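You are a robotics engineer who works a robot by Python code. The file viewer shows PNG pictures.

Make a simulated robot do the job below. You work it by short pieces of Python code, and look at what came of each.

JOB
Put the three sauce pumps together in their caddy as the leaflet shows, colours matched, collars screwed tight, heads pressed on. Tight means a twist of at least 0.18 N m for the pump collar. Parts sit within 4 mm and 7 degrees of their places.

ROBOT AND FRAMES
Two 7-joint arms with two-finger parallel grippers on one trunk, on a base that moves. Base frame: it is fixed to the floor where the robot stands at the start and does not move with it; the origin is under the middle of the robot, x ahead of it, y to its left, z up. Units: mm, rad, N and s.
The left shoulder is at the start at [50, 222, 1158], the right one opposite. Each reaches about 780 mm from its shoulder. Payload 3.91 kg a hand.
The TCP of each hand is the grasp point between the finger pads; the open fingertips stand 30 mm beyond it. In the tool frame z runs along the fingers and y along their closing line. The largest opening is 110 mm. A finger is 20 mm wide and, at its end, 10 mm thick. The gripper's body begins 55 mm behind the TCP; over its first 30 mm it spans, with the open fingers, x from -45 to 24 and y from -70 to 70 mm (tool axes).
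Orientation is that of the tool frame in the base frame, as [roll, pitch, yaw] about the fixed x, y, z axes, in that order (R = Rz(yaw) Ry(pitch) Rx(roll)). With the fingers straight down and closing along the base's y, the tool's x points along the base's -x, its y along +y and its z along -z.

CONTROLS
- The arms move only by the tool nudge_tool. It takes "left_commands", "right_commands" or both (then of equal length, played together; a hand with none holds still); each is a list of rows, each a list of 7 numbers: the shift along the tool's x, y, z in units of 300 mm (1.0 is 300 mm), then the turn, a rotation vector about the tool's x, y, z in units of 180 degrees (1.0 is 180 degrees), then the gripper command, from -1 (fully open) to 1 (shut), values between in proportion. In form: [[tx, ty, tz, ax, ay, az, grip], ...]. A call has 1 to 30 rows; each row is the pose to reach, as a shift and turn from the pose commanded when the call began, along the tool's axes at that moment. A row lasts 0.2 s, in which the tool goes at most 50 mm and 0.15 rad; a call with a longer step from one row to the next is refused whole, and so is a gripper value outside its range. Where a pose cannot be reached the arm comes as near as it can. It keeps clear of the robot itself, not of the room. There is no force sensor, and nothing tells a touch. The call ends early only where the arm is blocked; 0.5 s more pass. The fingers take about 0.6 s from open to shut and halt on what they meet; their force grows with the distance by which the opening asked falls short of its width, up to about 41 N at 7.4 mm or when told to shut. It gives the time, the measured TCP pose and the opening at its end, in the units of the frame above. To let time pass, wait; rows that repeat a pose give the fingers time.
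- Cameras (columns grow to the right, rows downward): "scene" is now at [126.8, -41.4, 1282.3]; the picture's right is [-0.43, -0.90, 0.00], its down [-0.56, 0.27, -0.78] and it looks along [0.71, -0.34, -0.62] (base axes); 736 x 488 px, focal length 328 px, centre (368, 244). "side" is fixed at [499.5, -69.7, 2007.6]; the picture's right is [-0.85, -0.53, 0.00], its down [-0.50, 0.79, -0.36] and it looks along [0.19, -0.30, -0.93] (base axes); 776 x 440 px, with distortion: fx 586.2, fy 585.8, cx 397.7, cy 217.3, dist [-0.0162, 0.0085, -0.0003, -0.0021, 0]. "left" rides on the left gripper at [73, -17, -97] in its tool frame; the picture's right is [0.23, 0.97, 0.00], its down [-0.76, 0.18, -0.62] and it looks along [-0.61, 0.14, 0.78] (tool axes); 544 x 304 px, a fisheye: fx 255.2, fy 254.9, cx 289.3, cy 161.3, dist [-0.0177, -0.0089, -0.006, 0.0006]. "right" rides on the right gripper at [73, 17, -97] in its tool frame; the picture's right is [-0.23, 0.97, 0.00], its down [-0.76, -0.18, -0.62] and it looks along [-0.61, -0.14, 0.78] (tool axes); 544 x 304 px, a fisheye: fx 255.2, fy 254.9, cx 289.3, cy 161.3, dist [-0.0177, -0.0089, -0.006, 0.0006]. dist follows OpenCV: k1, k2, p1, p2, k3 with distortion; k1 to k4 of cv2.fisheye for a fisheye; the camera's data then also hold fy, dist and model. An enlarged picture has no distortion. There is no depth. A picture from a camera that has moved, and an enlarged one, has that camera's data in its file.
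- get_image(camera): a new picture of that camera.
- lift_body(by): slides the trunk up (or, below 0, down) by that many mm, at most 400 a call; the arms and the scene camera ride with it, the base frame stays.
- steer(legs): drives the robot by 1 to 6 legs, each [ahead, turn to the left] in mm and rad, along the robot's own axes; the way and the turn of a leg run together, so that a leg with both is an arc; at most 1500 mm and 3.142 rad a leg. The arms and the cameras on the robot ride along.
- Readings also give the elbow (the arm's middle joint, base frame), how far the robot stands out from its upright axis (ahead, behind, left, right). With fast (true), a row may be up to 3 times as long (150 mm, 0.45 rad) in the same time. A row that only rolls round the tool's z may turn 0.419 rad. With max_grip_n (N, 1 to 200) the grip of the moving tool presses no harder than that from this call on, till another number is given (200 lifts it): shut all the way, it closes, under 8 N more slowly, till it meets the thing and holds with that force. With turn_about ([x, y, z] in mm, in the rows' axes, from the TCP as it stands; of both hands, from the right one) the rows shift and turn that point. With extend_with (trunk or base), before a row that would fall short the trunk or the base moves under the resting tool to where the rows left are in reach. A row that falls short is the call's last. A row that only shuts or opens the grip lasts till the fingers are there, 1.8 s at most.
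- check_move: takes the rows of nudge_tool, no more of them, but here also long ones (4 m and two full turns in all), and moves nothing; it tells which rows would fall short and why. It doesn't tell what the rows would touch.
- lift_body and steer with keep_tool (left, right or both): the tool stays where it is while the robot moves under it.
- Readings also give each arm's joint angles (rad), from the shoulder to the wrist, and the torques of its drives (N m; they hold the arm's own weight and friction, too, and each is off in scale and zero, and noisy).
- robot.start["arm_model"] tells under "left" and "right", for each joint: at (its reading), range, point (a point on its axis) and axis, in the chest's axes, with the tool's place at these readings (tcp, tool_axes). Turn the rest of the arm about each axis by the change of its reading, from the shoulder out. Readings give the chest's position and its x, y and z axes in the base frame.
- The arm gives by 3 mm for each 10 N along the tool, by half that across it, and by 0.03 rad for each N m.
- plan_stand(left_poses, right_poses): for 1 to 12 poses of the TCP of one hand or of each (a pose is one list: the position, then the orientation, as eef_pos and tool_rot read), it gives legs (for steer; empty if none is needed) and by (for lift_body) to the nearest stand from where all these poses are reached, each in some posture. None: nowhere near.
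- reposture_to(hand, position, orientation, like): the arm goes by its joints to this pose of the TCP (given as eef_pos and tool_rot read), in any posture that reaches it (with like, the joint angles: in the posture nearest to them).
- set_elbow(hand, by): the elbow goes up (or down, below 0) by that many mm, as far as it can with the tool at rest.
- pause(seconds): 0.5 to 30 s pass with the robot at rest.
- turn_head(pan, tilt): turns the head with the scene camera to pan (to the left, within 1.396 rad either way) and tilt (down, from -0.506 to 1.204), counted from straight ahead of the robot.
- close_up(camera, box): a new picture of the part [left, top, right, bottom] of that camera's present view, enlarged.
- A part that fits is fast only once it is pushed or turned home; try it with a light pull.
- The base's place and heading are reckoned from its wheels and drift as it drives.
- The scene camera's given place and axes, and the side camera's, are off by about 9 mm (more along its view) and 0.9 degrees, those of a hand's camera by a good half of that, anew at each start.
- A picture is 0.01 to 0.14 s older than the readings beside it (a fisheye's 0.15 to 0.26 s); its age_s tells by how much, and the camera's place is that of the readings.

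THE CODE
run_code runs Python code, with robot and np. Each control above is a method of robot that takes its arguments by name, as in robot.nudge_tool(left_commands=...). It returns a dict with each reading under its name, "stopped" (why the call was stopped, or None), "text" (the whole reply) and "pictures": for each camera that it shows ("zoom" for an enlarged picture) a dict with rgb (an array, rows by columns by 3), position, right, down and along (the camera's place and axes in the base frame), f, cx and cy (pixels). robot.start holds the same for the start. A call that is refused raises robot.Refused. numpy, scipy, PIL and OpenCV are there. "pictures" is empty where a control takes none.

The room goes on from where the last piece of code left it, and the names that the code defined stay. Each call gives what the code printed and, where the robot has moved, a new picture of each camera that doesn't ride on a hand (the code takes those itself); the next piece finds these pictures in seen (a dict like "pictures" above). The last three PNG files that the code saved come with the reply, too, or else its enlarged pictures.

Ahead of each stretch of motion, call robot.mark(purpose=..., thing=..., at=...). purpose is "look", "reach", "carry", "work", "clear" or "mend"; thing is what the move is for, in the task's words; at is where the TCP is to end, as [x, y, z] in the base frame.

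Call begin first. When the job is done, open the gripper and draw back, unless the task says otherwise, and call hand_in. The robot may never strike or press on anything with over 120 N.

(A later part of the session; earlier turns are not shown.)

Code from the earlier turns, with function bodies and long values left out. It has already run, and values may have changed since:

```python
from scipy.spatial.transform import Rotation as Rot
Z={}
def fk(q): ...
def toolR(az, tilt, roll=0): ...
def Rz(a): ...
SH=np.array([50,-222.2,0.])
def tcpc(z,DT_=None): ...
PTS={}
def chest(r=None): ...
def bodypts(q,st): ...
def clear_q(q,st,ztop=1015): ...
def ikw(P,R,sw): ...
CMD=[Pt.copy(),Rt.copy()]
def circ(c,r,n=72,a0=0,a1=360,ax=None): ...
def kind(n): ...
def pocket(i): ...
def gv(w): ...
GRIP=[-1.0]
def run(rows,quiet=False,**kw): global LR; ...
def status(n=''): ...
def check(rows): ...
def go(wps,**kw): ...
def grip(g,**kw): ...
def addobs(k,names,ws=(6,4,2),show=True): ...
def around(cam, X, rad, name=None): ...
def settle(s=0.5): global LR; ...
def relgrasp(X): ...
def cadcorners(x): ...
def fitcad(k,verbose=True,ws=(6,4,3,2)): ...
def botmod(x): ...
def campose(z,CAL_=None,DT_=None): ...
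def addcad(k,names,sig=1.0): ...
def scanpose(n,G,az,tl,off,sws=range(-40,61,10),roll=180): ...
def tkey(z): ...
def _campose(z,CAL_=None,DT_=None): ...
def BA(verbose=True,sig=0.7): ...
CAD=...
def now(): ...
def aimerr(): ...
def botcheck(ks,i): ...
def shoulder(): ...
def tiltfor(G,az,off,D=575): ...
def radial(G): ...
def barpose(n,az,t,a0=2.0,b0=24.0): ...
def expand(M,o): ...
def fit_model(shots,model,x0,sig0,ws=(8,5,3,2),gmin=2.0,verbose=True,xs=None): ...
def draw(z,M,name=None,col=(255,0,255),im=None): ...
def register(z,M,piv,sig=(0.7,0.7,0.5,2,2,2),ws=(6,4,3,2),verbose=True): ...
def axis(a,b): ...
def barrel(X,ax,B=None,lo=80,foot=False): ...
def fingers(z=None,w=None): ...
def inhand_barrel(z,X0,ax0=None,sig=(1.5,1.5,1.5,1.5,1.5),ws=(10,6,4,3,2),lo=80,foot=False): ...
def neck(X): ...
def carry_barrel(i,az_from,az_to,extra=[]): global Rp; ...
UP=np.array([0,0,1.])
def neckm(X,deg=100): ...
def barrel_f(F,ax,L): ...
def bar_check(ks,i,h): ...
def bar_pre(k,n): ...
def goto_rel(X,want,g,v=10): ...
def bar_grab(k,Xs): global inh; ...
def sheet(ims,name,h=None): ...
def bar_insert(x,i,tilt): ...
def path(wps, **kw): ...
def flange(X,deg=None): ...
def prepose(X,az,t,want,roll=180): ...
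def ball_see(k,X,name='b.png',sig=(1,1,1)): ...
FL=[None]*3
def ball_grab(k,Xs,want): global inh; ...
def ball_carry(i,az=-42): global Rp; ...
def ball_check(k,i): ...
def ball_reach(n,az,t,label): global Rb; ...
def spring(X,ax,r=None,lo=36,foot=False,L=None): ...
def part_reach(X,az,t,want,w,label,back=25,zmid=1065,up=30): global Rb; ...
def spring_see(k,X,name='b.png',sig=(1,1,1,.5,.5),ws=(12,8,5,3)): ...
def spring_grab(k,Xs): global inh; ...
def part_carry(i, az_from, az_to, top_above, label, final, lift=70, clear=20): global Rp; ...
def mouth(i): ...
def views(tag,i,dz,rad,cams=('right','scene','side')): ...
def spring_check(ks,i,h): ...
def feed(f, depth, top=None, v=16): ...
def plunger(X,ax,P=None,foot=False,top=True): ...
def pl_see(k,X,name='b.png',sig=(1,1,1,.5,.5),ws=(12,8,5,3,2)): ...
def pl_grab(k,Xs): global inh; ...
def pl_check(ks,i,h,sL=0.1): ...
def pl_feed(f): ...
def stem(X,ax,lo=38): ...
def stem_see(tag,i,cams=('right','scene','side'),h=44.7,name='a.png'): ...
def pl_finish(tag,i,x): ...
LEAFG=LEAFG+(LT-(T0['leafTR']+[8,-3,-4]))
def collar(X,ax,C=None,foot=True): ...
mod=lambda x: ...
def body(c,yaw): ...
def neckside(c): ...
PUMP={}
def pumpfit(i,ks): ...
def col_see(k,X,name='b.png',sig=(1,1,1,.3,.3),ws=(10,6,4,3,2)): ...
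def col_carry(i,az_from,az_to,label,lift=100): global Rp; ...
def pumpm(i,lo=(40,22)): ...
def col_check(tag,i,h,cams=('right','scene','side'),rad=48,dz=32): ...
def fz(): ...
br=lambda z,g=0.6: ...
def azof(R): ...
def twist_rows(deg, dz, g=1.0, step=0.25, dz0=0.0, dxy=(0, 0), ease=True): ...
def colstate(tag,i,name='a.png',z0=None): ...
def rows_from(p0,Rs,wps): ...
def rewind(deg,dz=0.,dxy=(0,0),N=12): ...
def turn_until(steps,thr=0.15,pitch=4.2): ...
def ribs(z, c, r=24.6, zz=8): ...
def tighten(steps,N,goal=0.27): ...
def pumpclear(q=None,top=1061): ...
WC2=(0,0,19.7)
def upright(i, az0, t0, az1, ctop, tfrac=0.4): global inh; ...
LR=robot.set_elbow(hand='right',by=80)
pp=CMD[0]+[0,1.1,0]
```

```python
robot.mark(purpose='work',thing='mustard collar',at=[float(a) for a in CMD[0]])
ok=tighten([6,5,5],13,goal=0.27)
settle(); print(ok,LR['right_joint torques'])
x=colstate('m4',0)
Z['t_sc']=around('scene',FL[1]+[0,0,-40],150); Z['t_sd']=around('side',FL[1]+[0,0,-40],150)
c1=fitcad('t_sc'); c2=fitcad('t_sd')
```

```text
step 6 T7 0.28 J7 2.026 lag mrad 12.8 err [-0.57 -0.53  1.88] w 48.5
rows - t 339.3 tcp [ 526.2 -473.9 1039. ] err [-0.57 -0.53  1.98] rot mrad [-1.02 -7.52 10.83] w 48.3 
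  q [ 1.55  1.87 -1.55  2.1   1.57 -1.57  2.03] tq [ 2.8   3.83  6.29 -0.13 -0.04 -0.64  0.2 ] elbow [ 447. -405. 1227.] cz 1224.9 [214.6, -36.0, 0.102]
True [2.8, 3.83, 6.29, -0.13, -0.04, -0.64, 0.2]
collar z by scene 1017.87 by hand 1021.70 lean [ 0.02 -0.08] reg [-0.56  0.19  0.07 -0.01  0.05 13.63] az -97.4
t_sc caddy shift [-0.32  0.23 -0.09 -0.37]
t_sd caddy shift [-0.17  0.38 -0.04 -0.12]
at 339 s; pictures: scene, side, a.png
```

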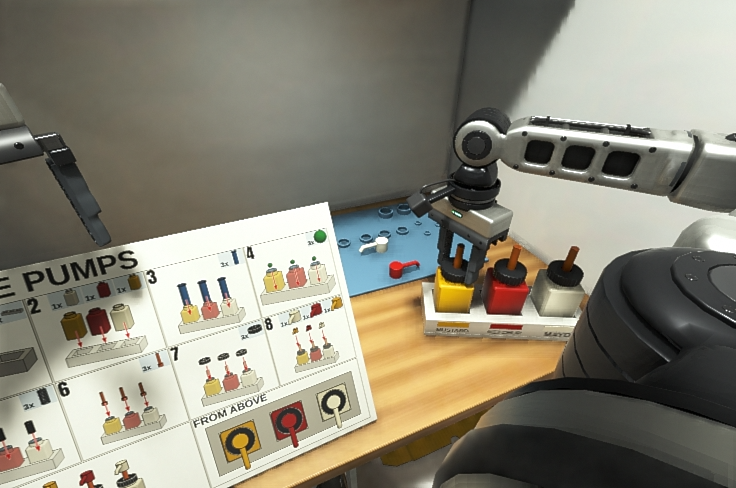

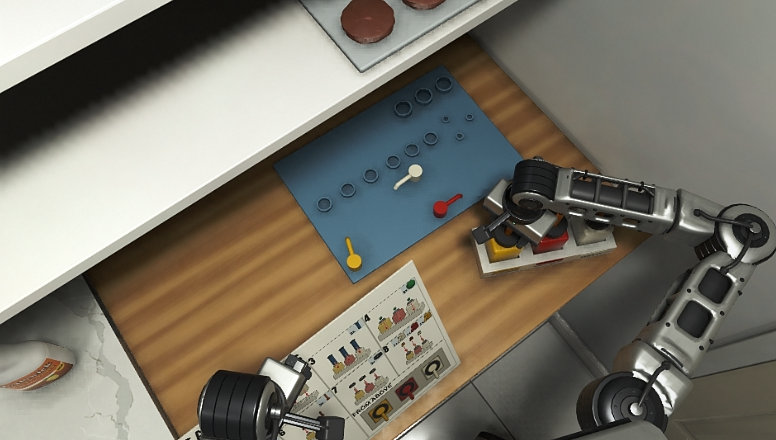

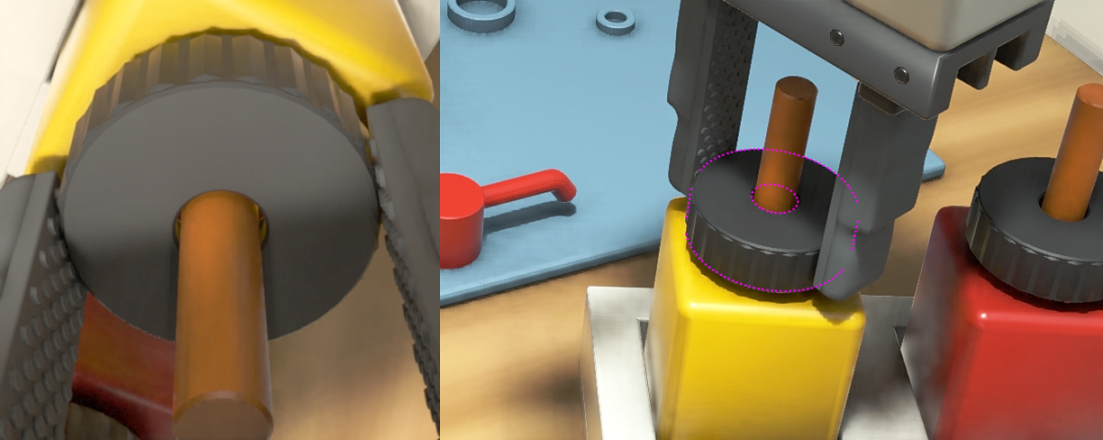

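```python
print({k:PTS[k] for k in ('whead','rhead','yhead')})
ims=[]
for n in ('rhead','whead','yhead'):
    X=np.array(PTS[n],float); X[2]=925
    Z[n+'_sd']=around('side',X,62); ims.append(br(Z[n+'_sd'],0.8))
sheet(ims[:2],'a.png',520); 
ims2=[ims[2]]
for n in ('rhead','whead'):
    X=np.array(PTS[n],float); X[2]=925
    Z[n+'_sc']=around('scene',X,62); ims2.append(br(Z[n+'_sc'],0.9))
sheet(ims2[1:],'b.png',520); sheet(ims2[:1],'c.png',520)
```

```text
{'whead': array([ 750.12, -524.88,  932.55]), 'rhead': array([ 666.24, -483.3 ,  932.52]), 'yhead': array([ 749.14, -301.23,  932.53])}
at 339 s; pictures: a.png, b.png, c.png
```

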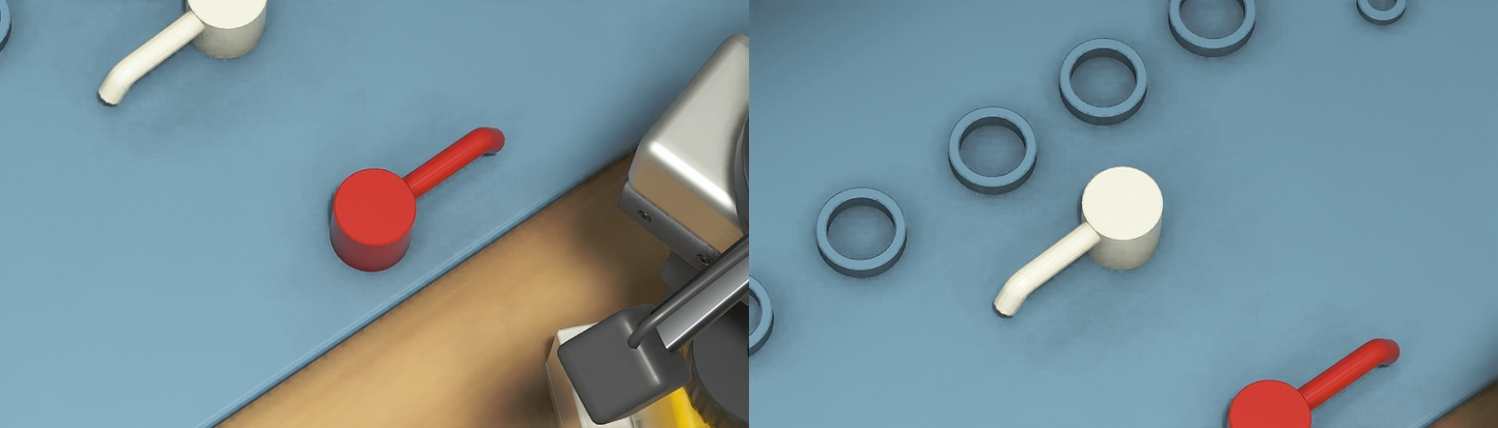

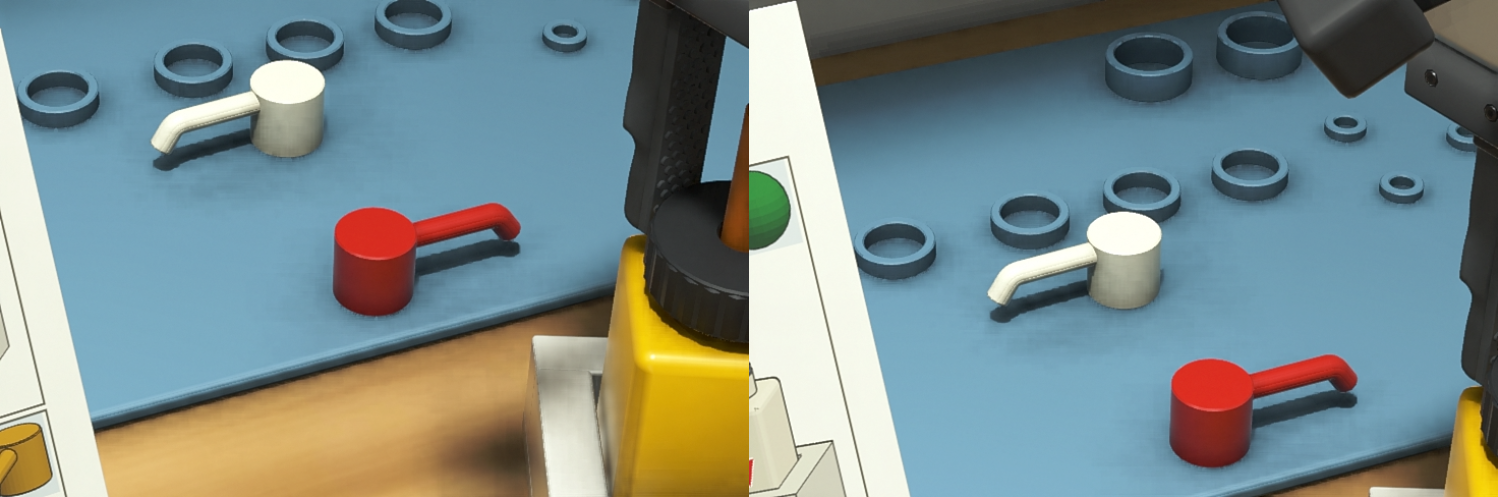

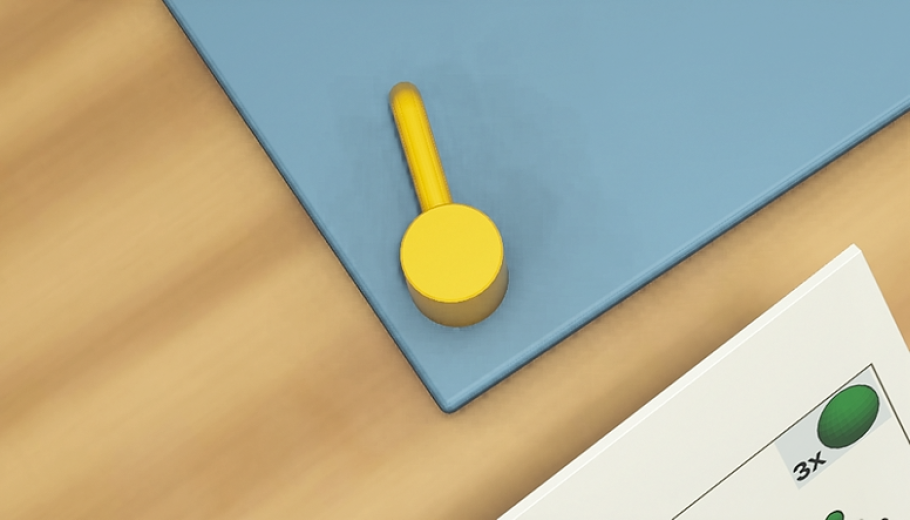

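```python
HD=dict(R=13.9,H=24.5,rs=4.3,ds=5.5,L=46.)
def head(X,yaw,ax=UP,C=None,top=True,foot=True):
    C=C or HD; X=np.array(X,float); e=np.array([np.cos(np.radians(yaw)),np.sin(np.radians(yaw)),0.]); e=e-ax*(e@ax); e/=np.linalg.norm(e)
    M=[('cyl',X-ax*2,X-ax*(C['H']-2),C['R']),('cyl',X-ax*C['ds']+e*18,X-ax*C['ds']+e*(C['L']-3),C['rs'])]
    if top: M.append(('curve',circ(X,C['R']-0.3,ax=ax)))
    if foot: M.append(('arc',X-ax*C['H'],ax,C['R']-0.2,1,80))
    return M
HEAD={}
for n,y0 in (('rhead',-112),('whead',67)):
    def mod(x): return head(x[:3],x[3],C=dict(R=x[4],H=x[5],rs=x[6],ds=x[7],L=46))
    x=fit_model([Z[n+'_sd'],Z[n+'_sc']],mod,[*PTS[n],y0,13.9,24.5,4.3,5.5],[2,2,2,6,.5,2,.6,2],ws=(12,8,5,3,2))
    HEAD[n]=x
    sheet([draw(Z[n+'_sd'],mod(x)),draw(Z[n+'_sc'],mod(x))],'a.png' if n=='rhead' else 'b.png',520)
```

```text
fit [ 666.52 -483.8   931.13 -112.07   14.15   24.63    4.24    5.29] +- [0.12 0.16 0.24 0.36 0.07 0.28 0.07 0.32] inl 0.71
fit [ 750.38 -525.16  931.59   71.14   14.13   24.86    4.04    4.77] +- [0.13 0.17 0.27 0.42 0.07 0.3  0.09 0.35] inl 0.69
at 339 s; pictures: a.png, b.png
```

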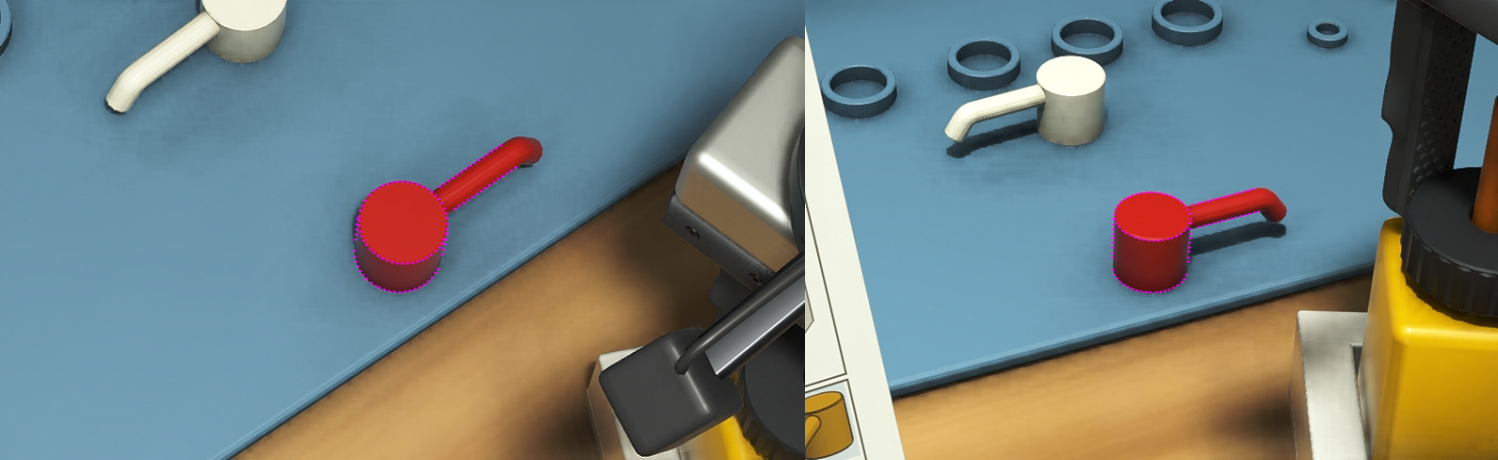

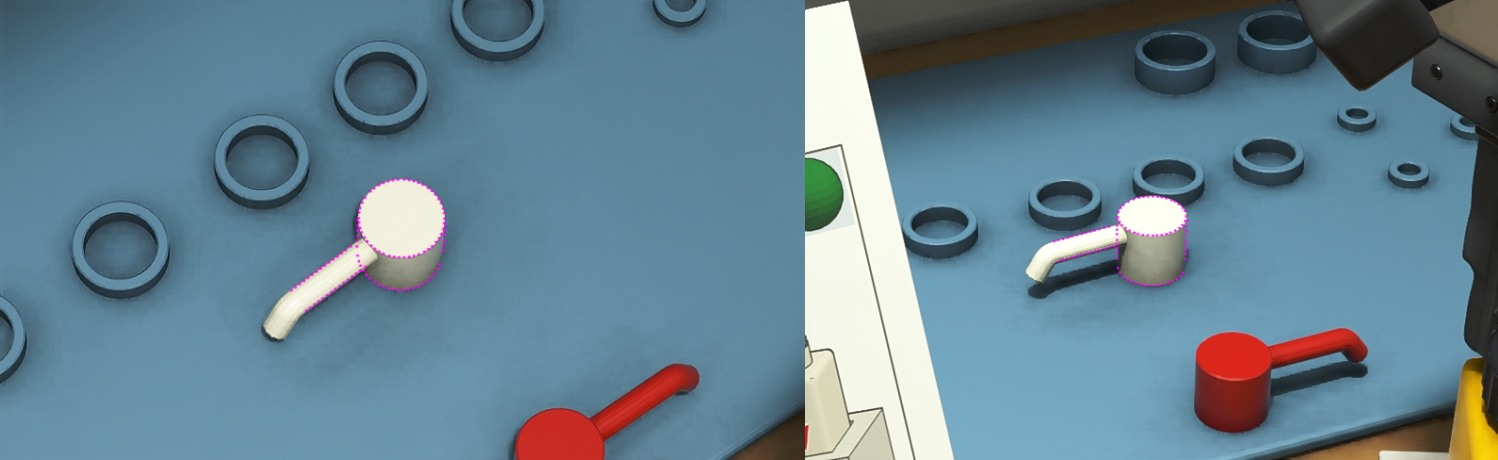

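```python
HD.update(R=14.1,H=24.7,rs=4.15,ds=5.0)
for n,y0 in (('rhead',-112),('whead',71),('yhead',-42)):
    x=fit_model([Z[n+'_sd']],lambda x:head(x[:3],x[3]),[*PTS[n][:2],932.8,y0],[2,2,.05,6],ws=(12,8,5,3,2)); HEAD[n]=x
draw(Z['yhead_sd'],head(x[:3],x[3]),'a.png')
def scanR(tag,P,R,sws=(0,15,30,45),top=1061):
    for sw in sws:
        s=ikw(P,R,sw)
        if s is None: print(tag,'unreach'); break
        S,_,_=bodypts(s[0],chest())
        print(tag,sw,s[0],'m %.2f'%s[1],clear_q(s[0],chest()).round(),'D %.0f'%np.linalg.norm(s[3]-SH),'pump %.0f'%pumpclear(s[0],top),'elbow',S[2][0].round())
X=HEAD['yhead'][:3]
for az in (-62,-42,-22,113,138):
    R=toolR(az,0,180); scanR('y%d'%az,X-9*R[:,2],R)
```

```text
fit [ 666.34 -483.04  932.8  -112.27] +- [0.11 0.13 0.05 0.3 ] inl 0.68
fit [ 750.12 -524.62  932.8    71.08] +- [0.1  0.12 0.05 0.27] inl 0.76
fit [ 749.28 -300.9   932.8   -40.16] +- [0.11 0.11 0.05 0.28] inl 0.70
y-62 0 [ 1.33  0.89 -1.51  1.39  1.44 -1.42  1.7 ] m 0.59 [232.  25. 249.  76.] D 475 pump 53 elbow [ 506. -449. 1177.]
y-62 15 [ 1.58  0.86 -1.91  1.39  1.64 -1.25  1.7 ] m 0.66 [240.  24. 207.  82.] D 475 pump 95 elbow [ 515. -444. 1221.]
y-62 30 [ 1.79  0.78 -2.27  1.39  1.85 -1.08  1.67] m 0.30 [258.  23. 170.  88.] D 475 pump 138 elbow [ 525. -428. 1262.]
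y-62 45 [ 1.94  0.66 -2.57  1.39  2.09 -0.93  1.59] m 0.00 [287.  24. 142.  94.] D 475 pump 176 elbow [ 535. -401. 1297.]
y-42 0 [ 1.33  0.89 -1.51  1.39  1.44 -1.42  1.35] m 0.59 [232.  25. 249.  76.] D 475 pump 53 elbow [ 506. -449. 1177.]
y-42 15 [ 1.58  0.86 -1.91  1.39  1.64 -1.25  1.35] m 0.66 [240.  24. 207.  82.] D 475 pump 95 elbow [ 515. -444. 1221.]
y-42 30 [ 1.79  0.78 -2.27  1.39  1.85 -1.08  1.32] m 0.30 [258.  23. 170.  88.] D 475 pump 138 elbow [ 525. -428. 1262.]
y-42 45 [ 1.94  0.66 -2.57  1.39  2.09 -0.93  1.24] m 0.00 [287.  24. 142.  94.] D 475 pump 176 elbow [ 535. -401. 1297.]
y-22 0 [ 1.33  0.89 -1.51  1.39  1.44 -1.42  1.  ] m 0.59 [232.  25. 249.  76.] D 475 pump 53 elbow [ 506. -449. 1177.]
y-22 15 [ 1.58  0.86 -1.91  1.39  1.64 -1.25  1.  ] m 0.66 [240.  24. 207.  82.] D 475 pump 95 elbow [ 515. -444. 1221.]
y-22 30 [ 1.79  0.78 -2.27  1.39  1.85 -1.08  0.97] m 0.30 [258.  23. 170.  88.] D 475 pump 138 elbow [ 525. -428. 1262.]
y-22 45 [ 1.94  0.66 -2.57  1.39  2.09 -0.93  0.89] m 0.00 [287.  24. 142.  94.] D 475 pump 176 elbow [ 535. -401. 1297.]
y113 0 [ 1.33  0.89 -1.51  1.39  1.44 -1.42 -1.36] m 0.59 [232.  25. 249.  76.] D 475 pump 53 elbow [ 506. -449. 1177.]
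y113 15 [ 1.58  0.86 -1.91  1.39  1.64 -1.25 -1.35] m 0.66 [240.  24. 207.  82.] D 475 pump 95 elbow [ 515. -444. 1221.]
y113 30 [ 1.79  0.78 -2.27  1.39  1.85 -1.08 -1.38] m 0.30 [258.  23. 170.  88.] D 475 pump 138 elbow [ 525. -428. 1262.]
y113 45 [ 1.94  0.66 -2.57  1.39  2.09 -0.93 -1.46] m 0.00 [287.  24. 142.  94.] D 475 pump 176 elbow [ 535. -401. 1297.]
y138 0 [ 1.33  0.89 -1.51  1.39  1.44 -1.42 -1.79] m 0.59 [232.  25. 249.  76.] D 475 pump 53 elbow [ 506. -449. 1177.]
y138 15 [ 1.58  0.86 -1.91  1.39  1.64 -1.25 -1.79] m 0.66 [240.  24. 207.  82.] D 475 pump 95 elbow [ 515. -444. 1221.]
y138 30 [ 1.79  0.78 -2.27  1.39  1.85 -1.08 -1.82] m 0.30 [258.  23. 170.  88.] D 475 pump 138 elbow [ 525. -428. 1262.]
y138 45 [ 1.94  0.66 -2.57  1.39  2.09 -0.93 -1.9 ] m 0.00 [287.  24. 142.  94.] D 475 pump 176 elbow [ 535. -401. 1297.]
at 339 s; pictures: a.png
```

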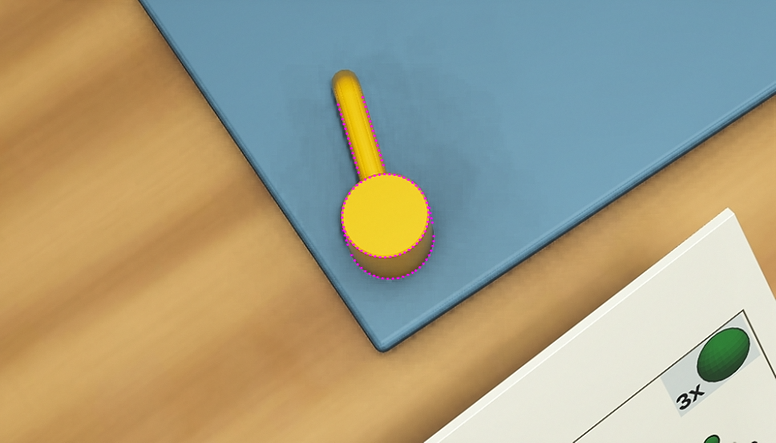

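```python
X=HEAD['yhead'][:3]; ys=HEAD['yhead'][3]; rot=CAD[2]+90-ys
for az in (-65,-50,-40):
  for t in (-8,-12):
    R=toolR(az,t,180); scanR('y%d %d'%(az,t),X-9*R[:,2],R,sws=(0,20))
    R2=Rz(np.radians(rot))@R
    for dz in (30,-25):
        scanR('   place %d'%dz,PUMP[0]['s']+[0,0,dz]-9*R2[:,2],R2,sws=(0,20))
```

```text
y-65 -8 0 [ 1.32  0.89 -1.49  1.3   1.59 -1.41  1.63] m 0.60 [230.  42. 250.  74.] D 490 pump 52 elbow [ 504. -450. 1176.]
y-65 -8 20 [ 1.64  0.85 -2.02  1.3   1.88 -1.2   1.6 ] m 0.55 [242.  40. 198.  82.] D 490 pump 105 elbow [ 516. -442. 1231.]
   place 30 0 [ 1.24  1.88 -1.08  2.17  1.61 -1.67 -1.49] m 0.33 [ 48. 114. 164. 165.] D 309 pump 176 elbow [ 249. -547. 1258.]
   place 30 20 [ 0.65  2.08 -0.7   2.17  1.77 -1.36 -1.53] m 0.34 [ 68. 114. 164. 198.] D 309 pump 176 elbow [ 245. -524. 1341.]
   place -25 0 [ 1.53  1.87 -1.51  2.19  1.45 -1.6  -1.47] m 0.32 [ 46. 113. 211. 146.] D 303 pump 121 elbow [ 248. -548. 1229.]
   place -25 20 [ 0.7   1.99 -0.9   2.19  1.6  -1.28 -1.46] m 0.32 [ 61. 113. 211. 182.] D 303 pump 121 elbow [ 256. -536. 1315.]
y-65 -12 0 [ 1.31  0.89 -1.49  1.25  1.66 -1.41  1.57] m 0.60 [231.  49. 251.  72.] D 498 pump 51 elbow [ 505. -450. 1175.]
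y-65 -12 20 [ 1.62  0.85 -2.01  1.25  1.96 -1.21  1.52] m 0.56 [242.  46. 201.  79.] D 498 pump 101 elbow [ 516. -442. 1227.]
   place 30 0 [ 1.25  1.88 -1.09  2.22  1.55 -1.68 -1.45] m 0.30 [ 48. 109. 171. 165.] D 297 pump 175 elbow [ 249. -547. 1257.]
   place 30 20 [ 0.65  2.08 -0.69  2.22  1.7  -1.37 -1.46] m 0.30 [ 68. 109. 171. 199.] D 297 pump 175 elbow [ 245. -524. 1341.]
   place -25 0 [ 1.54  1.87 -1.53  2.24  1.38 -1.61 -1.43] m 0.27 [ 46. 108. 217. 144.] D 291 pump 122 elbow [ 248. -549. 1227.]
   place -25 20 [ 0.69  1.99 -0.89  2.24  1.52 -1.29 -1.39] m 0.27 [ 61. 107. 217. 180.] D 291 pump 122 elbow [ 257. -536. 1315.]
y-50 -8 0 [ 1.33  0.86 -1.5   1.27  1.59 -1.44  1.37] m 0.56 [238.  38. 249.  74.] D 495 pump 52 elbow [ 510. -444. 1176.]
y-50 -8 20 [ 1.63  0.83 -2.01  1.27  1.88 -1.24  1.33] m 0.56 [249.  36. 198.  82.] D 495 pump 104 elbow [ 521. -436. 1229.]
   place 30 0 [ 1.27  1.91 -1.11  2.18  1.62 -1.63 -1.76] m 0.33 [ 46. 112. 166. 165.] D 306 pump 176 elbow [ 240. -546. 1258.]
   place 30 20 [ 0.68  2.1  -0.74  2.18  1.78 -1.32 -1.8 ] m 0.33 [ 66. 112. 166. 199.] D 306 pump 176 elbow [ 237. -523. 1342.]
   place -25 0 [ 1.54  1.9  -1.52  2.21  1.46 -1.56 -1.75] m 0.31 [ 44. 109. 213. 146.] D 300 pump 121 elbow [ 239. -547. 1229.]
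   place -25 20 [ 0.74  2.01 -0.94  2.21  1.6  -1.24 -1.73] m 0.31 [ 59. 109. 213. 182.] D 300 pump 121 elbow [ 248. -534. 1315.]
y-50 -12 0 [ 1.33  0.85 -1.49  1.2   1.66 -1.46  1.3 ] m 0.54 [242.  43. 250.  72.] D 506 pump 51 elbow [ 512. -441. 1175.]
y-50 -12 20 [ 1.61  0.81 -2.    1.2   1.96 -1.27  1.26] m 0.57 [253.  41. 201.  79.] D 506 pump 101 elbow [ 523. -433. 1225.]
   place 30 0 [ 1.29  1.92 -1.12  2.23  1.55 -1.62 -1.73] m 0.28 [ 45. 109. 175. 165.] D 293 pump 175 elbow [ 237. -545. 1257.]
   place 30 20 [ 0.7   2.11 -0.75  2.23  1.7  -1.31 -1.74] m 0.28 [ 65. 109. 175. 199.] D 293 pump 175 elbow [ 233. -522. 1342.]
   place -25 0 [ 1.55  1.91 -1.53  2.26  1.38 -1.55 -1.71] m 0.26 [ 43. 106. 221. 144.] D 287 pump 122 elbow [ 236. -547. 1227.]
   place -25 20 [ 0.76  2.02 -0.96  2.26  1.51 -1.23 -1.67] m 0.26 [ 58. 106. 221. 180.] D 287 pump 122 elbow [ 245. -534. 1315.]
y-40 -8 0 [ 1.33  0.85 -1.5   1.25  1.59 -1.47  1.19] m 0.54 [242.  35. 248.  74.] D 498 pump 53 elbow [ 513. -440. 1176.]
y-40 -8 20 [ 1.63  0.81 -2.01  1.25  1.88 -1.26  1.16] m 0.56 [254.  34. 198.  82.] D 498 pump 104 elbow [ 524. -432. 1228.]
   place 30 0 [ 1.28  1.93 -1.12  2.18  1.63 -1.61 -1.95] m 0.33 [ 45. 114. 168. 165.] D 306 pump 176 elbow [ 235. -545. 1258.]
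   place 30 20 [ 0.71  2.11 -0.77  2.18  1.78 -1.3  -1.99] m 0.33 [ 65. 114. 168. 199.] D 306 pump 176 elbow [ 233. -522. 1342.]
   place -25 0 [ 1.54  1.92 -1.52  2.21  1.46 -1.53 -1.93] m 0.30 [ 43. 110. 214. 146.] D 299 pump 121 elbow [ 234. -546. 1229.]
   place -25 20 [ 0.77  2.02 -0.97  2.21  1.61 -1.22 -1.92] m 0.30 [ 58. 110. 214. 182.] D 299 pump 121 elbow [ 243. -534. 1315.]
y-40 -12 0 [ 1.33  0.82 -1.5   1.17  1.65 -1.5   1.13] m 0.51 [249.  39. 249.  72.] D 510 pump 53 elbow [ 517. -435. 1175.]
y-40 -12 20 [ 1.6   0.79 -1.99  1.17  1.95 -1.31  1.09] m 0.58 [260.  37. 202.  79.] D 510 pump 101 elbow [ 528. -427. 1224.]
   place 30 0 [ 1.31  1.95 -1.14  2.24  1.56 -1.58 -1.92] m 0.28 [ 44. 112. 177. 165.] D 292 pump 175 elbow [ 229. -544. 1257.]
   place 30 20 [ 0.74  2.13 -0.79  2.24  1.71 -1.27 -1.94] m 0.28 [ 64. 112. 177. 199.] D 292 pump 175 elbow [ 226. -520. 1342.]
   place -25 0 [ 1.55  1.94 -1.54  2.26  1.39 -1.51 -1.9 ] m 0.25 [ 42. 107. 222. 144.] D 286 pump 122 elbow [ 228. -545. 1227.]
   place -25 20 [ 0.8   2.04 -1.    2.26  1.52 -1.19 -1.86] m 0.25 [ 57. 107. 222. 180.] D 286 pump 122 elbow [ 237. -533. 1315.]
at 339 s; pictures: none, as the robot has not moved
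```

```python
AM=robot.start['arm_model']['right']
RNG=np.array(AM['range'])
def simq(q,rows,W=None,kc=0.0,st=None,sub=3):
    C,h=chest() if st is None else st; Rc=Rz(h); q=np.array(q,float); W=np.ones(7) if W is None else np.array(W,float); out=[]
    for P,R,g in rows:
        Pt=Rc.T@(P-C); Rt=Rc.T@R
        for it in range(sub+3):
            p,Rq,pts,axs=fk(q); J=np.vstack([np.cross(axs,p-pts).T/1000,axs.T])
            e=np.r_[(Pt-p)/1000,Rot.from_matrix(Rt@Rq.T).as_rotvec()]/max(sub-it,1)
            Ji=(J*W).T@np.linalg.inv((J*W)@J.T+1e-8*np.eye(6)); dq=Ji@e
            if kc and it<sub: dq+=(np.eye(7)-Ji@J)@(kc/sub*(RNG.mean(1)-q))
            q=q+dq
        out.append(q.copy())
    return out
def elbow_of(q): return bodypts(q,chest())[0][2][0]
def fake_rows(p0,R0,wps,**kw):
    sv=[CMD[0],CMD[1]]; CMD[0]=np.array(p0,float); CMD[1]=R0
    try: return path(wps,**kw)
    finally: CMD[0],CMD[1]=sv
Tb_,Rb_=prepose(np.array([935.2,-421.8,924.3]),-5,36,WC2); p0=np.array([466,-532.6,1037.2]); pre_=Tb_-25*Rb_[:,2]; d=p0-Tb_; d[2]=0; d/=np.linalg.norm(d); R0_=toolR(-114,0,180)
T1=fake_rows(p0,R0_,[(p0+[0,0,92],R0_,gv(62),35),(np.r_[(p0-200*d)[:2],1125],toolR(-40,20,180),gv(62)),(np.r_[(Tb_+55*d)[:2],1040],Rb_,gv(62)),(pre_,Rb_,gv(62),30)],blend=35)
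q1=[0.93,2.17,-1.25,2.07,1.78,-1.22,2.0]; e1=[1.0,0.71,-0.72,0.89,0.84,-1.0,0.2]
# carry of third collar
p0=np.array([923.97,-420.1,939.9]); Rp_=toolR(25,36,180); tp=np.array([516.6,-478.6,1083.3]); d=tp-p0; d[2]=0; L=np.linalg.norm(d); d/=L
T2=fake_rows(p0,Rb_,[(p0+[0,0,100],Rb_,1.0,35),(np.r_[(p0+0.42*L*d)[:2],tp[2]+34],Rp_,1.0),(tp+[0,0,34],Rp_,1.0),(tp,Rp_,1.0,12)],blend=25,amax=12)
q2=[1.34,0.71,-1.64,0.67,1.49,-0.68,0.23]; e2=[1.76,2.3,-1.6,2.19,1.81,-1.17,-0.47]
p0=np.array([895.9,-509.9,940.2]); Rb2=toolR(-20,34,180); Rp_=toolR(25,34,180); tp=np.array([455.2,-536.8,1083.2]); d=tp-p0; d[2]=0; L=np.linalg.norm(d); d/=L
T3=fake_rows(p0,Rb2,[(p0+[0,0,100],Rb2,1.0,35),(np.r_[(p0+0.42*L*d)[:2],tp[2]+34],Rp_,1.0),(tp+[0,0,34],Rp_,1.0),(tp,Rp_,1.0,12)],blend=25,amax=12)
q3=[1.18,0.78,-1.18,0.62,1.14,-0.84,0.34]; e3=[1.41,2.46,-1.51,2.05,2.11,-1.06,-0.89]
for kc in (0,0.02,0.05):
  for q,T,e in ((q1,T1,e1),(q2,T2,e2),(q3,T3,e3)):
    o=simq(q,T,kc=kc); print(kc,o[-1],e,elbow_of(o[-1]).round(),elbow_of(np.array(e)).round())
```

```text
0 [ 1.    0.71 -0.71  0.88  0.85 -1.    0.19] [1.0, 0.71, -0.72, 0.89, 0.84, -1.0, 0.2] [ 509. -415. 1111.] [ 509. -415. 1111.]
0 [ 1.75  2.3  -1.59  2.2   1.81 -1.16 -0.47] [1.76, 2.3, -1.6, 2.19, 1.81, -1.17, -0.47] [ 131. -505. 1191.] [ 131. -505. 1190.]
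0 [ 1.4   2.47 -1.49  2.05  2.12 -1.07 -0.88] [1.41, 2.46, -1.51, 2.05, 2.11, -1.06, -0.89] [  92. -475. 1264.] [  93. -477. 1261.]
0.02 [ 0.97  0.68 -0.61  0.88  0.78 -1.03  0.16] [1.0, 0.71, -0.72, 0.89, 0.84, -1.0, 0.2] [ 509. -408. 1103.] [ 509. -415. 1111.]
0.02 [ 1.45  2.31 -1.48  2.2   1.95 -0.97 -0.55] [1.76, 2.3, -1.6, 2.19, 1.81, -1.17, -0.47] [ 128. -504. 1249.] [ 131. -505. 1190.]
0.02 [ 1.33  2.47 -1.48  2.05  2.17 -1.02 -0.91] [1.41, 2.46, -1.51, 2.05, 2.11, -1.06, -0.89] [  94. -474. 1278.] [  93. -477. 1261.]
0.05 [ 0.94  0.65 -0.52  0.88  0.72 -1.06  0.13] [1.0, 0.71, -0.72, 0.89, 0.84, -1.0, 0.2] [ 510. -402. 1096.] [ 509. -415. 1111.]
0.05 [ 1.28  2.32 -1.42  2.2   2.04 -0.86 -0.61] [1.76, 2.3, -1.6, 2.19, 1.81, -1.17, -0.47] [ 131. -501. 1281.] [ 131. -505. 1190.]
0.05 [ 1.36  2.47 -1.49  2.05  2.15 -1.04 -0.9 ] [1.41, 2.46, -1.51, 2.05, 2.11, -1.06, -0.89] [  93. -475. 1273.] [  93. -477. 1261.]
at 339 s; pictures: none, as the robot has not moved
```

```python
def handpts(p,R,w=60):
    pts=[(x_,y_,z_) for x_ in(-10,10) for y_ in(-w/2-10,w/2+10) for z_ in (30,0,-30)]+[(x_,y_,z_) for x_ in(-45,-10,24) for y_ in(-70,-35,0,35,70) for z_ in(-55,-85)]
    return p+np.array(pts,float)@R.T
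TOPS=[1061,1061,1061]
def audit(rows,q=None,every=1,show=True):
    q=np.array(LR['right_joint angles']) if q is None else q; qs=simq(q,rows); out=[]
    for j,((p,R,g),qq) in enumerate(zip(rows,qs)):
        c=clear_q(qq,chest()); S,_,_=bodypts(qq,chest()); P=np.array([s[0] for s in S]); r=np.array([s[1] for s in S])
        pc=min((np.linalg.norm(P[:8]-np.r_[pocket(i)[:2],TOPS[i]],axis=1)-r[:8]).min() for i in range(3))
        hl=np.linalg.norm(handpts(p,R)[:,None]-LEAFG[None],axis=2).min()
        m=np.minimum(qq-RNG[:,0],RNG[:,1]-qq).min(); out.append([c[0],c[1],hl,c[2],pc,m])
        if show and (j%every==0 or j==len(rows)-1): print(j,p.round(),'az %.0f'%azof(R),'wall %.0f leaf %.0f handleaf %.0f shelf %.0f pump %.0f m %.2f'%tuple(out[-1]),'elb z %.0f'%S[2][0][2],qq)
    print('min: wall %.0f leaf %.0f handleaf %.0f shelf %.0f pump %.0f m %.2f'%tuple(np.min(out,0)))
    return qs[-1]
WH=(0,0,9.0)
X=HEAD['yhead'][:3]; Tb,Rb=prepose(X,-60,-8,WH); p0=CMD[0].copy(); pre=Tb+[0,0,36]
wps=[(p0+[0,0,85],CMD[1],gv(60),35),(np.array([700,-440,1105.]),Rb,gv(44)),(np.array([752,-335,1025.]),Rb,gv(44)),(pre,Rb,gv(44),25)]
rows=path(wps,blend=35); print(len(rows)); qe=audit(rows)
```

```text
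16
0 [ 527. -473. 1045.] az -98 wall 46 leaf 81 handleaf 165 shelf 201 pump 122 m 0.41 elb z 1226 [ 1.56  1.87 -1.53  2.1   1.59 -1.6   2.04]
1 [ 527. -473. 1066.] az -98 wall 46 leaf 84 handleaf 162 shelf 182 pump 142 m 0.34 elb z 1225 [ 1.59  1.86 -1.48  2.09  1.62 -1.67  2.05]
2 [ 528. -473. 1097.] az -98 wall 48 leaf 93 handleaf 162 shelf 153 pump 156 m 0.23 elb z 1225 [ 1.63  1.84 -1.39  2.07  1.67 -1.78  2.06]
3 [ 542. -470. 1117.] az -96 wall 54 leaf 95 handleaf 155 shelf 130 pump 144 m 0.16 elb z 1226 [ 1.65  1.77 -1.35  2.01  1.7  -1.84  2.03]
4 [ 571. -465. 1118.] az -88 wall 65 leaf 87 handleaf 143 shelf 117 pump 129 m 0.17 elb z 1228 [ 1.64  1.67 -1.36  1.92  1.7  -1.84  1.91]
5 [ 603. -459. 1115.] az -81 wall 80 leaf 78 handleaf 135 shelf 112 pump 119 m 0.18 elb z 1230 [ 1.63  1.56 -1.37  1.8   1.7  -1.82  1.79]
6 [ 635. -453. 1111.] az -74 wall 99 leaf 74 handleaf 132 shelf 112 pump 113 m 0.19 elb z 1231 [ 1.62  1.45 -1.38  1.67  1.69 -1.82  1.65]
7 [ 667. -446. 1108.] az -67 wall 121 leaf 76 handleaf 136 shelf 116 pump 115 m 0.19 elb z 1232 [ 1.61  1.34 -1.39  1.53  1.69 -1.81  1.49]
8 [ 694. -435. 1101.] az -60 wall 144 leaf 77 handleaf 138 shelf 124 pump 107 m 0.20 elb z 1232 [ 1.6   1.24 -1.4   1.4   1.69 -1.81  1.35]
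9 [ 714. -412. 1084.] az -60 wall 162 leaf 66 handleaf 130 shelf 141 pump 102 m 0.25 elb z 1228 [ 1.57  1.16 -1.41  1.37  1.68 -1.75  1.38]
10 [ 729. -382. 1061.] az -60 wall 180 leaf 57 handleaf 115 shelf 164 pump 98 m 0.32 elb z 1221 [ 1.53  1.09 -1.43  1.36  1.67 -1.69  1.43]
11 [ 743. -352. 1038.] az -60 wall 201 leaf 55 handleaf 102 shelf 187 pump 90 m 0.37 elb z 1214 [ 1.49  1.01 -1.44  1.33  1.65 -1.63  1.47]
12 [ 750. -333. 1020.] az -60 wall 214 leaf 55 handleaf 101 shelf 205 pump 81 m 0.42 elb z 1207 [ 1.46  0.96 -1.46  1.31  1.64 -1.59  1.5 ]
13 [ 751. -318. 1000.] az -60 wall 221 leaf 55 handleaf 104 shelf 224 pump 74 m 0.46 elb z 1199 [ 1.43  0.93 -1.47  1.32  1.63 -1.54  1.53]
14 [ 750. -306.  984.] az -60 wall 226 leaf 45 handleaf 107 shelf 235 pump 67 m 0.50 elb z 1193 [ 1.4   0.91 -1.48  1.33  1.62 -1.51  1.56]
15 [ 750. -302.  978.] az -60 wall 229 leaf 42 handleaf 109 shelf 237 pump 65 m 0.52 elb z 1190 [ 1.39  0.9  -1.48  1.33  1.61 -1.49  1.56]
min: wall 46 leaf 42 handleaf 101 shelf 112 pump 65 m 0.16
at 339 s; pictures: none, as the robot has not moved
```

```python
def head_see(k,X,yaw,name='b.png',sig=(1.5,1.5,0.7,2,.3,.3),ws=(10,6,4,3,2),rad=50):
    X=np.array(X,float); Z[k]=around('right',X-[0,0,8],rad); mod=lambda x:head(x[:3],x[3],axis(x[4],x[5]))
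    x=fit_model([Z[k]],mod,[*X,yaw,0,0],sig,ws=ws); p,R=tcpc(Z[k])
    print('seen - guess',x[:3]-X,'yaw %.1f'%x[3],'in hand',R.T@(x[:3]-p)); draw(Z[k],mod(x)+fingers(),name); return x
assert 'every row' in check(rows)
robot.mark(purpose='clear',thing='mustard collar',at=[float(a) for a in CMD[0]+[0,0,85]])
grip(gv(60),quiet=True)
robot.mark(purpose='reach',thing='yellow head',at=[float(a) for a in Tb])
run(rows); settle()
x=head_see('yh_p',HEAD['yhead'][:3],HEAD['yhead'][3])
Z['p_sc']=around('scene',FL[1]+[0,0,-10],150); Z['p_sd']=around('side',FL[1]+[0,0,-10],150)
```

```text
rows 16 t 344.1 tcp [ 749.7 -302.7  977.5] err [-0.2  -0.71 -0.21] rot mrad [ 1.11 -1.18  2.38] w 44.5 
  q [ 1.42  0.9  -1.52  1.32  1.64 -1.48  1.55] tq [16.91  2.9   7.49  0.79  0.21  0.1  -0.08] elbow [ 644. -209. 1198.] cz 1224.4 [214.6, -36.0, 0.102]
rows - t 344.6 tcp [ 749.7 -302.7  977.4] err [-0.2  -0.71 -0.31] rot mrad [ 1.11 -1.18  2.38] w 44.5 
  q [ 1.41  0.9  -1.52  1.32  1.63 -1.48  1.55] tq [17.33  2.54  7.28  0.78  0.16  0.08 -0.07] elbow [ 644. -209. 1198.] cz 1224.4 [214.6, -36.0, 0.102]
fit [ 748.88 -300.74  932.77  -40.62   -0.08    0.07] +- [0.1  0.17 0.48 0.2  0.24 0.25] inl 0.57
seen - guess [-0.4   0.16 -0.03] yaw -40.6 in hand [-4.14  0.2  44.49]
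at 345 s; pictures: scene, side, b.png
```

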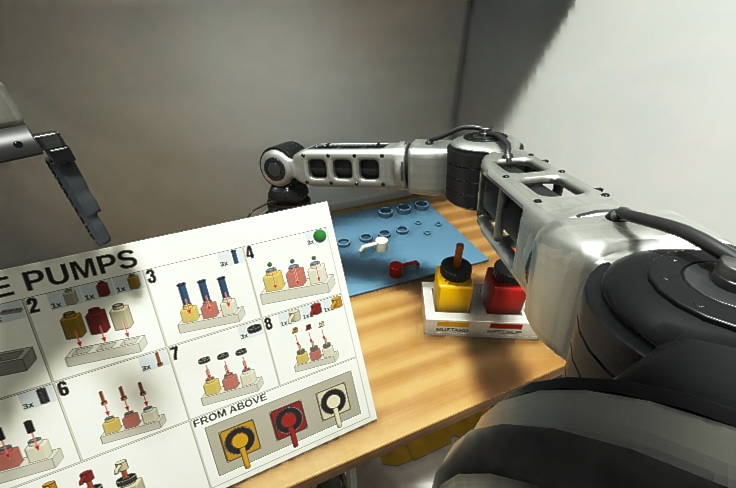

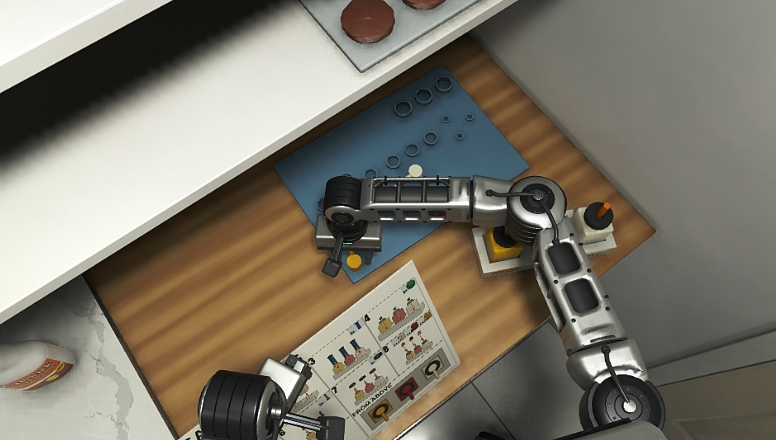

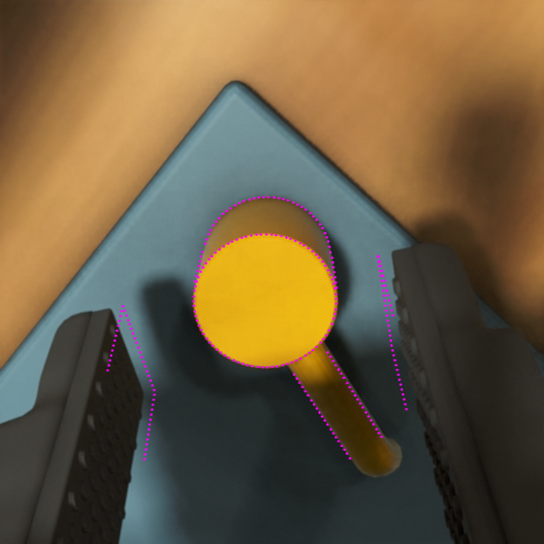

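```python
print(LR['right_grip_width'], GRIP, gv(44))
z=around('right',np.array(x[:3])-[0,0,8],50); draw(z,fingers(),'a.png')
ims=[]
for i in range(3):
    pass
sheet([br(Z['p_sc'],0.8)],'b.png',700)
```

```text
44.5 [0.20145190562613435] 0.20145190562613435
at 345 s; pictures: a.png, b.png
```

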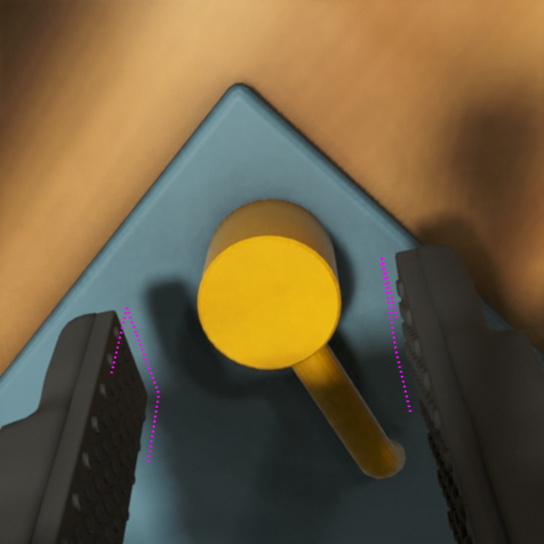

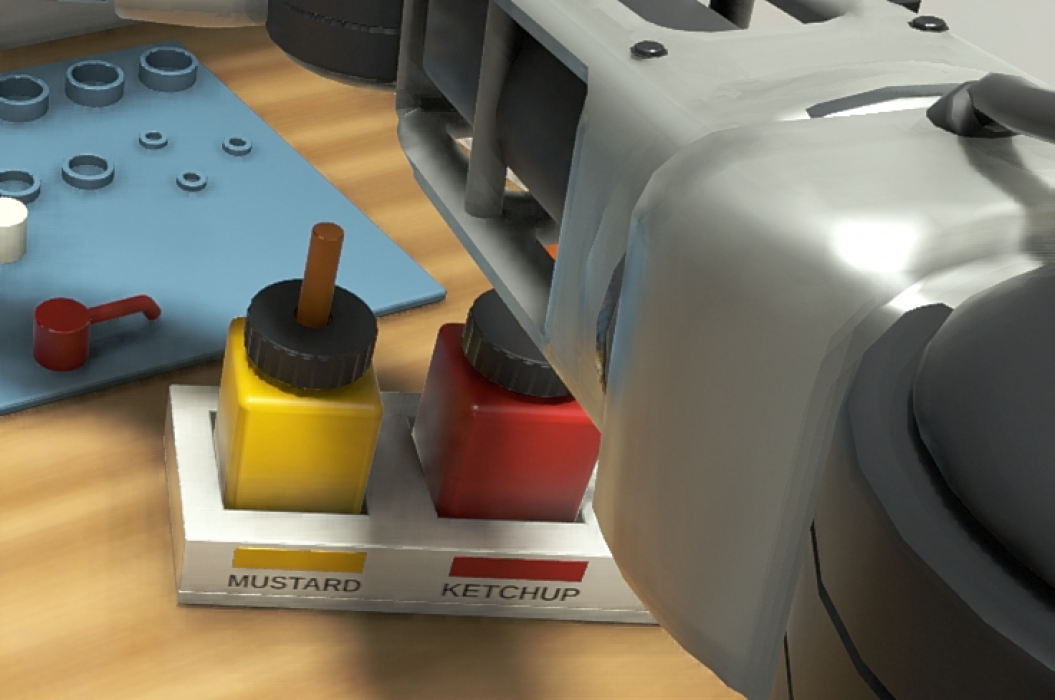

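```python
WH=(0,0,9.5)
robot.mark(purpose='reach',thing='yellow head',at=[float(a) for a in Tb])
goto_rel(x[:3],WH,gv(44),v=14)
print(clear_q(np.array(LR['right_joint angles']),chest()),pumpclear())
grip(1.0,max_grip_n=40)
settle()
x=head_see('yh_g',x[:3],x[3])
p,R=now(); print(p,LR['right_grip_width'])
```

```text
[233.79  40.04 246.51  74.74] 55.00989686799167
rows 1 t 347.1 tcp [ 750.  -301.7  941.4] err [ 0.27 -0.52 -1.09] rot mrad [0.03 0.7  2.69] w 26.5 
  q [ 1.35  0.88 -1.53  1.29  1.61 -1.41  1.54] tq [17.43  2.94  7.19  0.86  0.19  0.05 -0.07] elbow [ 644. -209. 1180.] cz 1224.4 [214.6, -36.0, 0.102]
rows - t 347.6 tcp [ 750.  -301.6  941.4] err [ 0.27 -0.42 -1.09] rot mrad [0.03 0.7  2.69] w 26.5 
  q [ 1.35  0.88 -1.53  1.29  1.61 -1.41  1.54] tq [17.77  3.09  7.18  0.98  0.21  0.06 -0.07] elbow [ 644. -209. 1180.] cz 1224.4 [214.6, -36.0, 0.102]
fit [ 749.8  -300.92  932.59  -41.1    -0.05    0.06] +- [0.1  0.21 0.44 0.28 0.25 0.25] inl 0.50
seen - guess [ 0.93 -0.17 -0.18] yaw -41.1 in hand [-0.55  0.18  8.82]
[ 750.  -301.6  941.4] 26.5
at 348 s; pictures: scene, side, b.png
```

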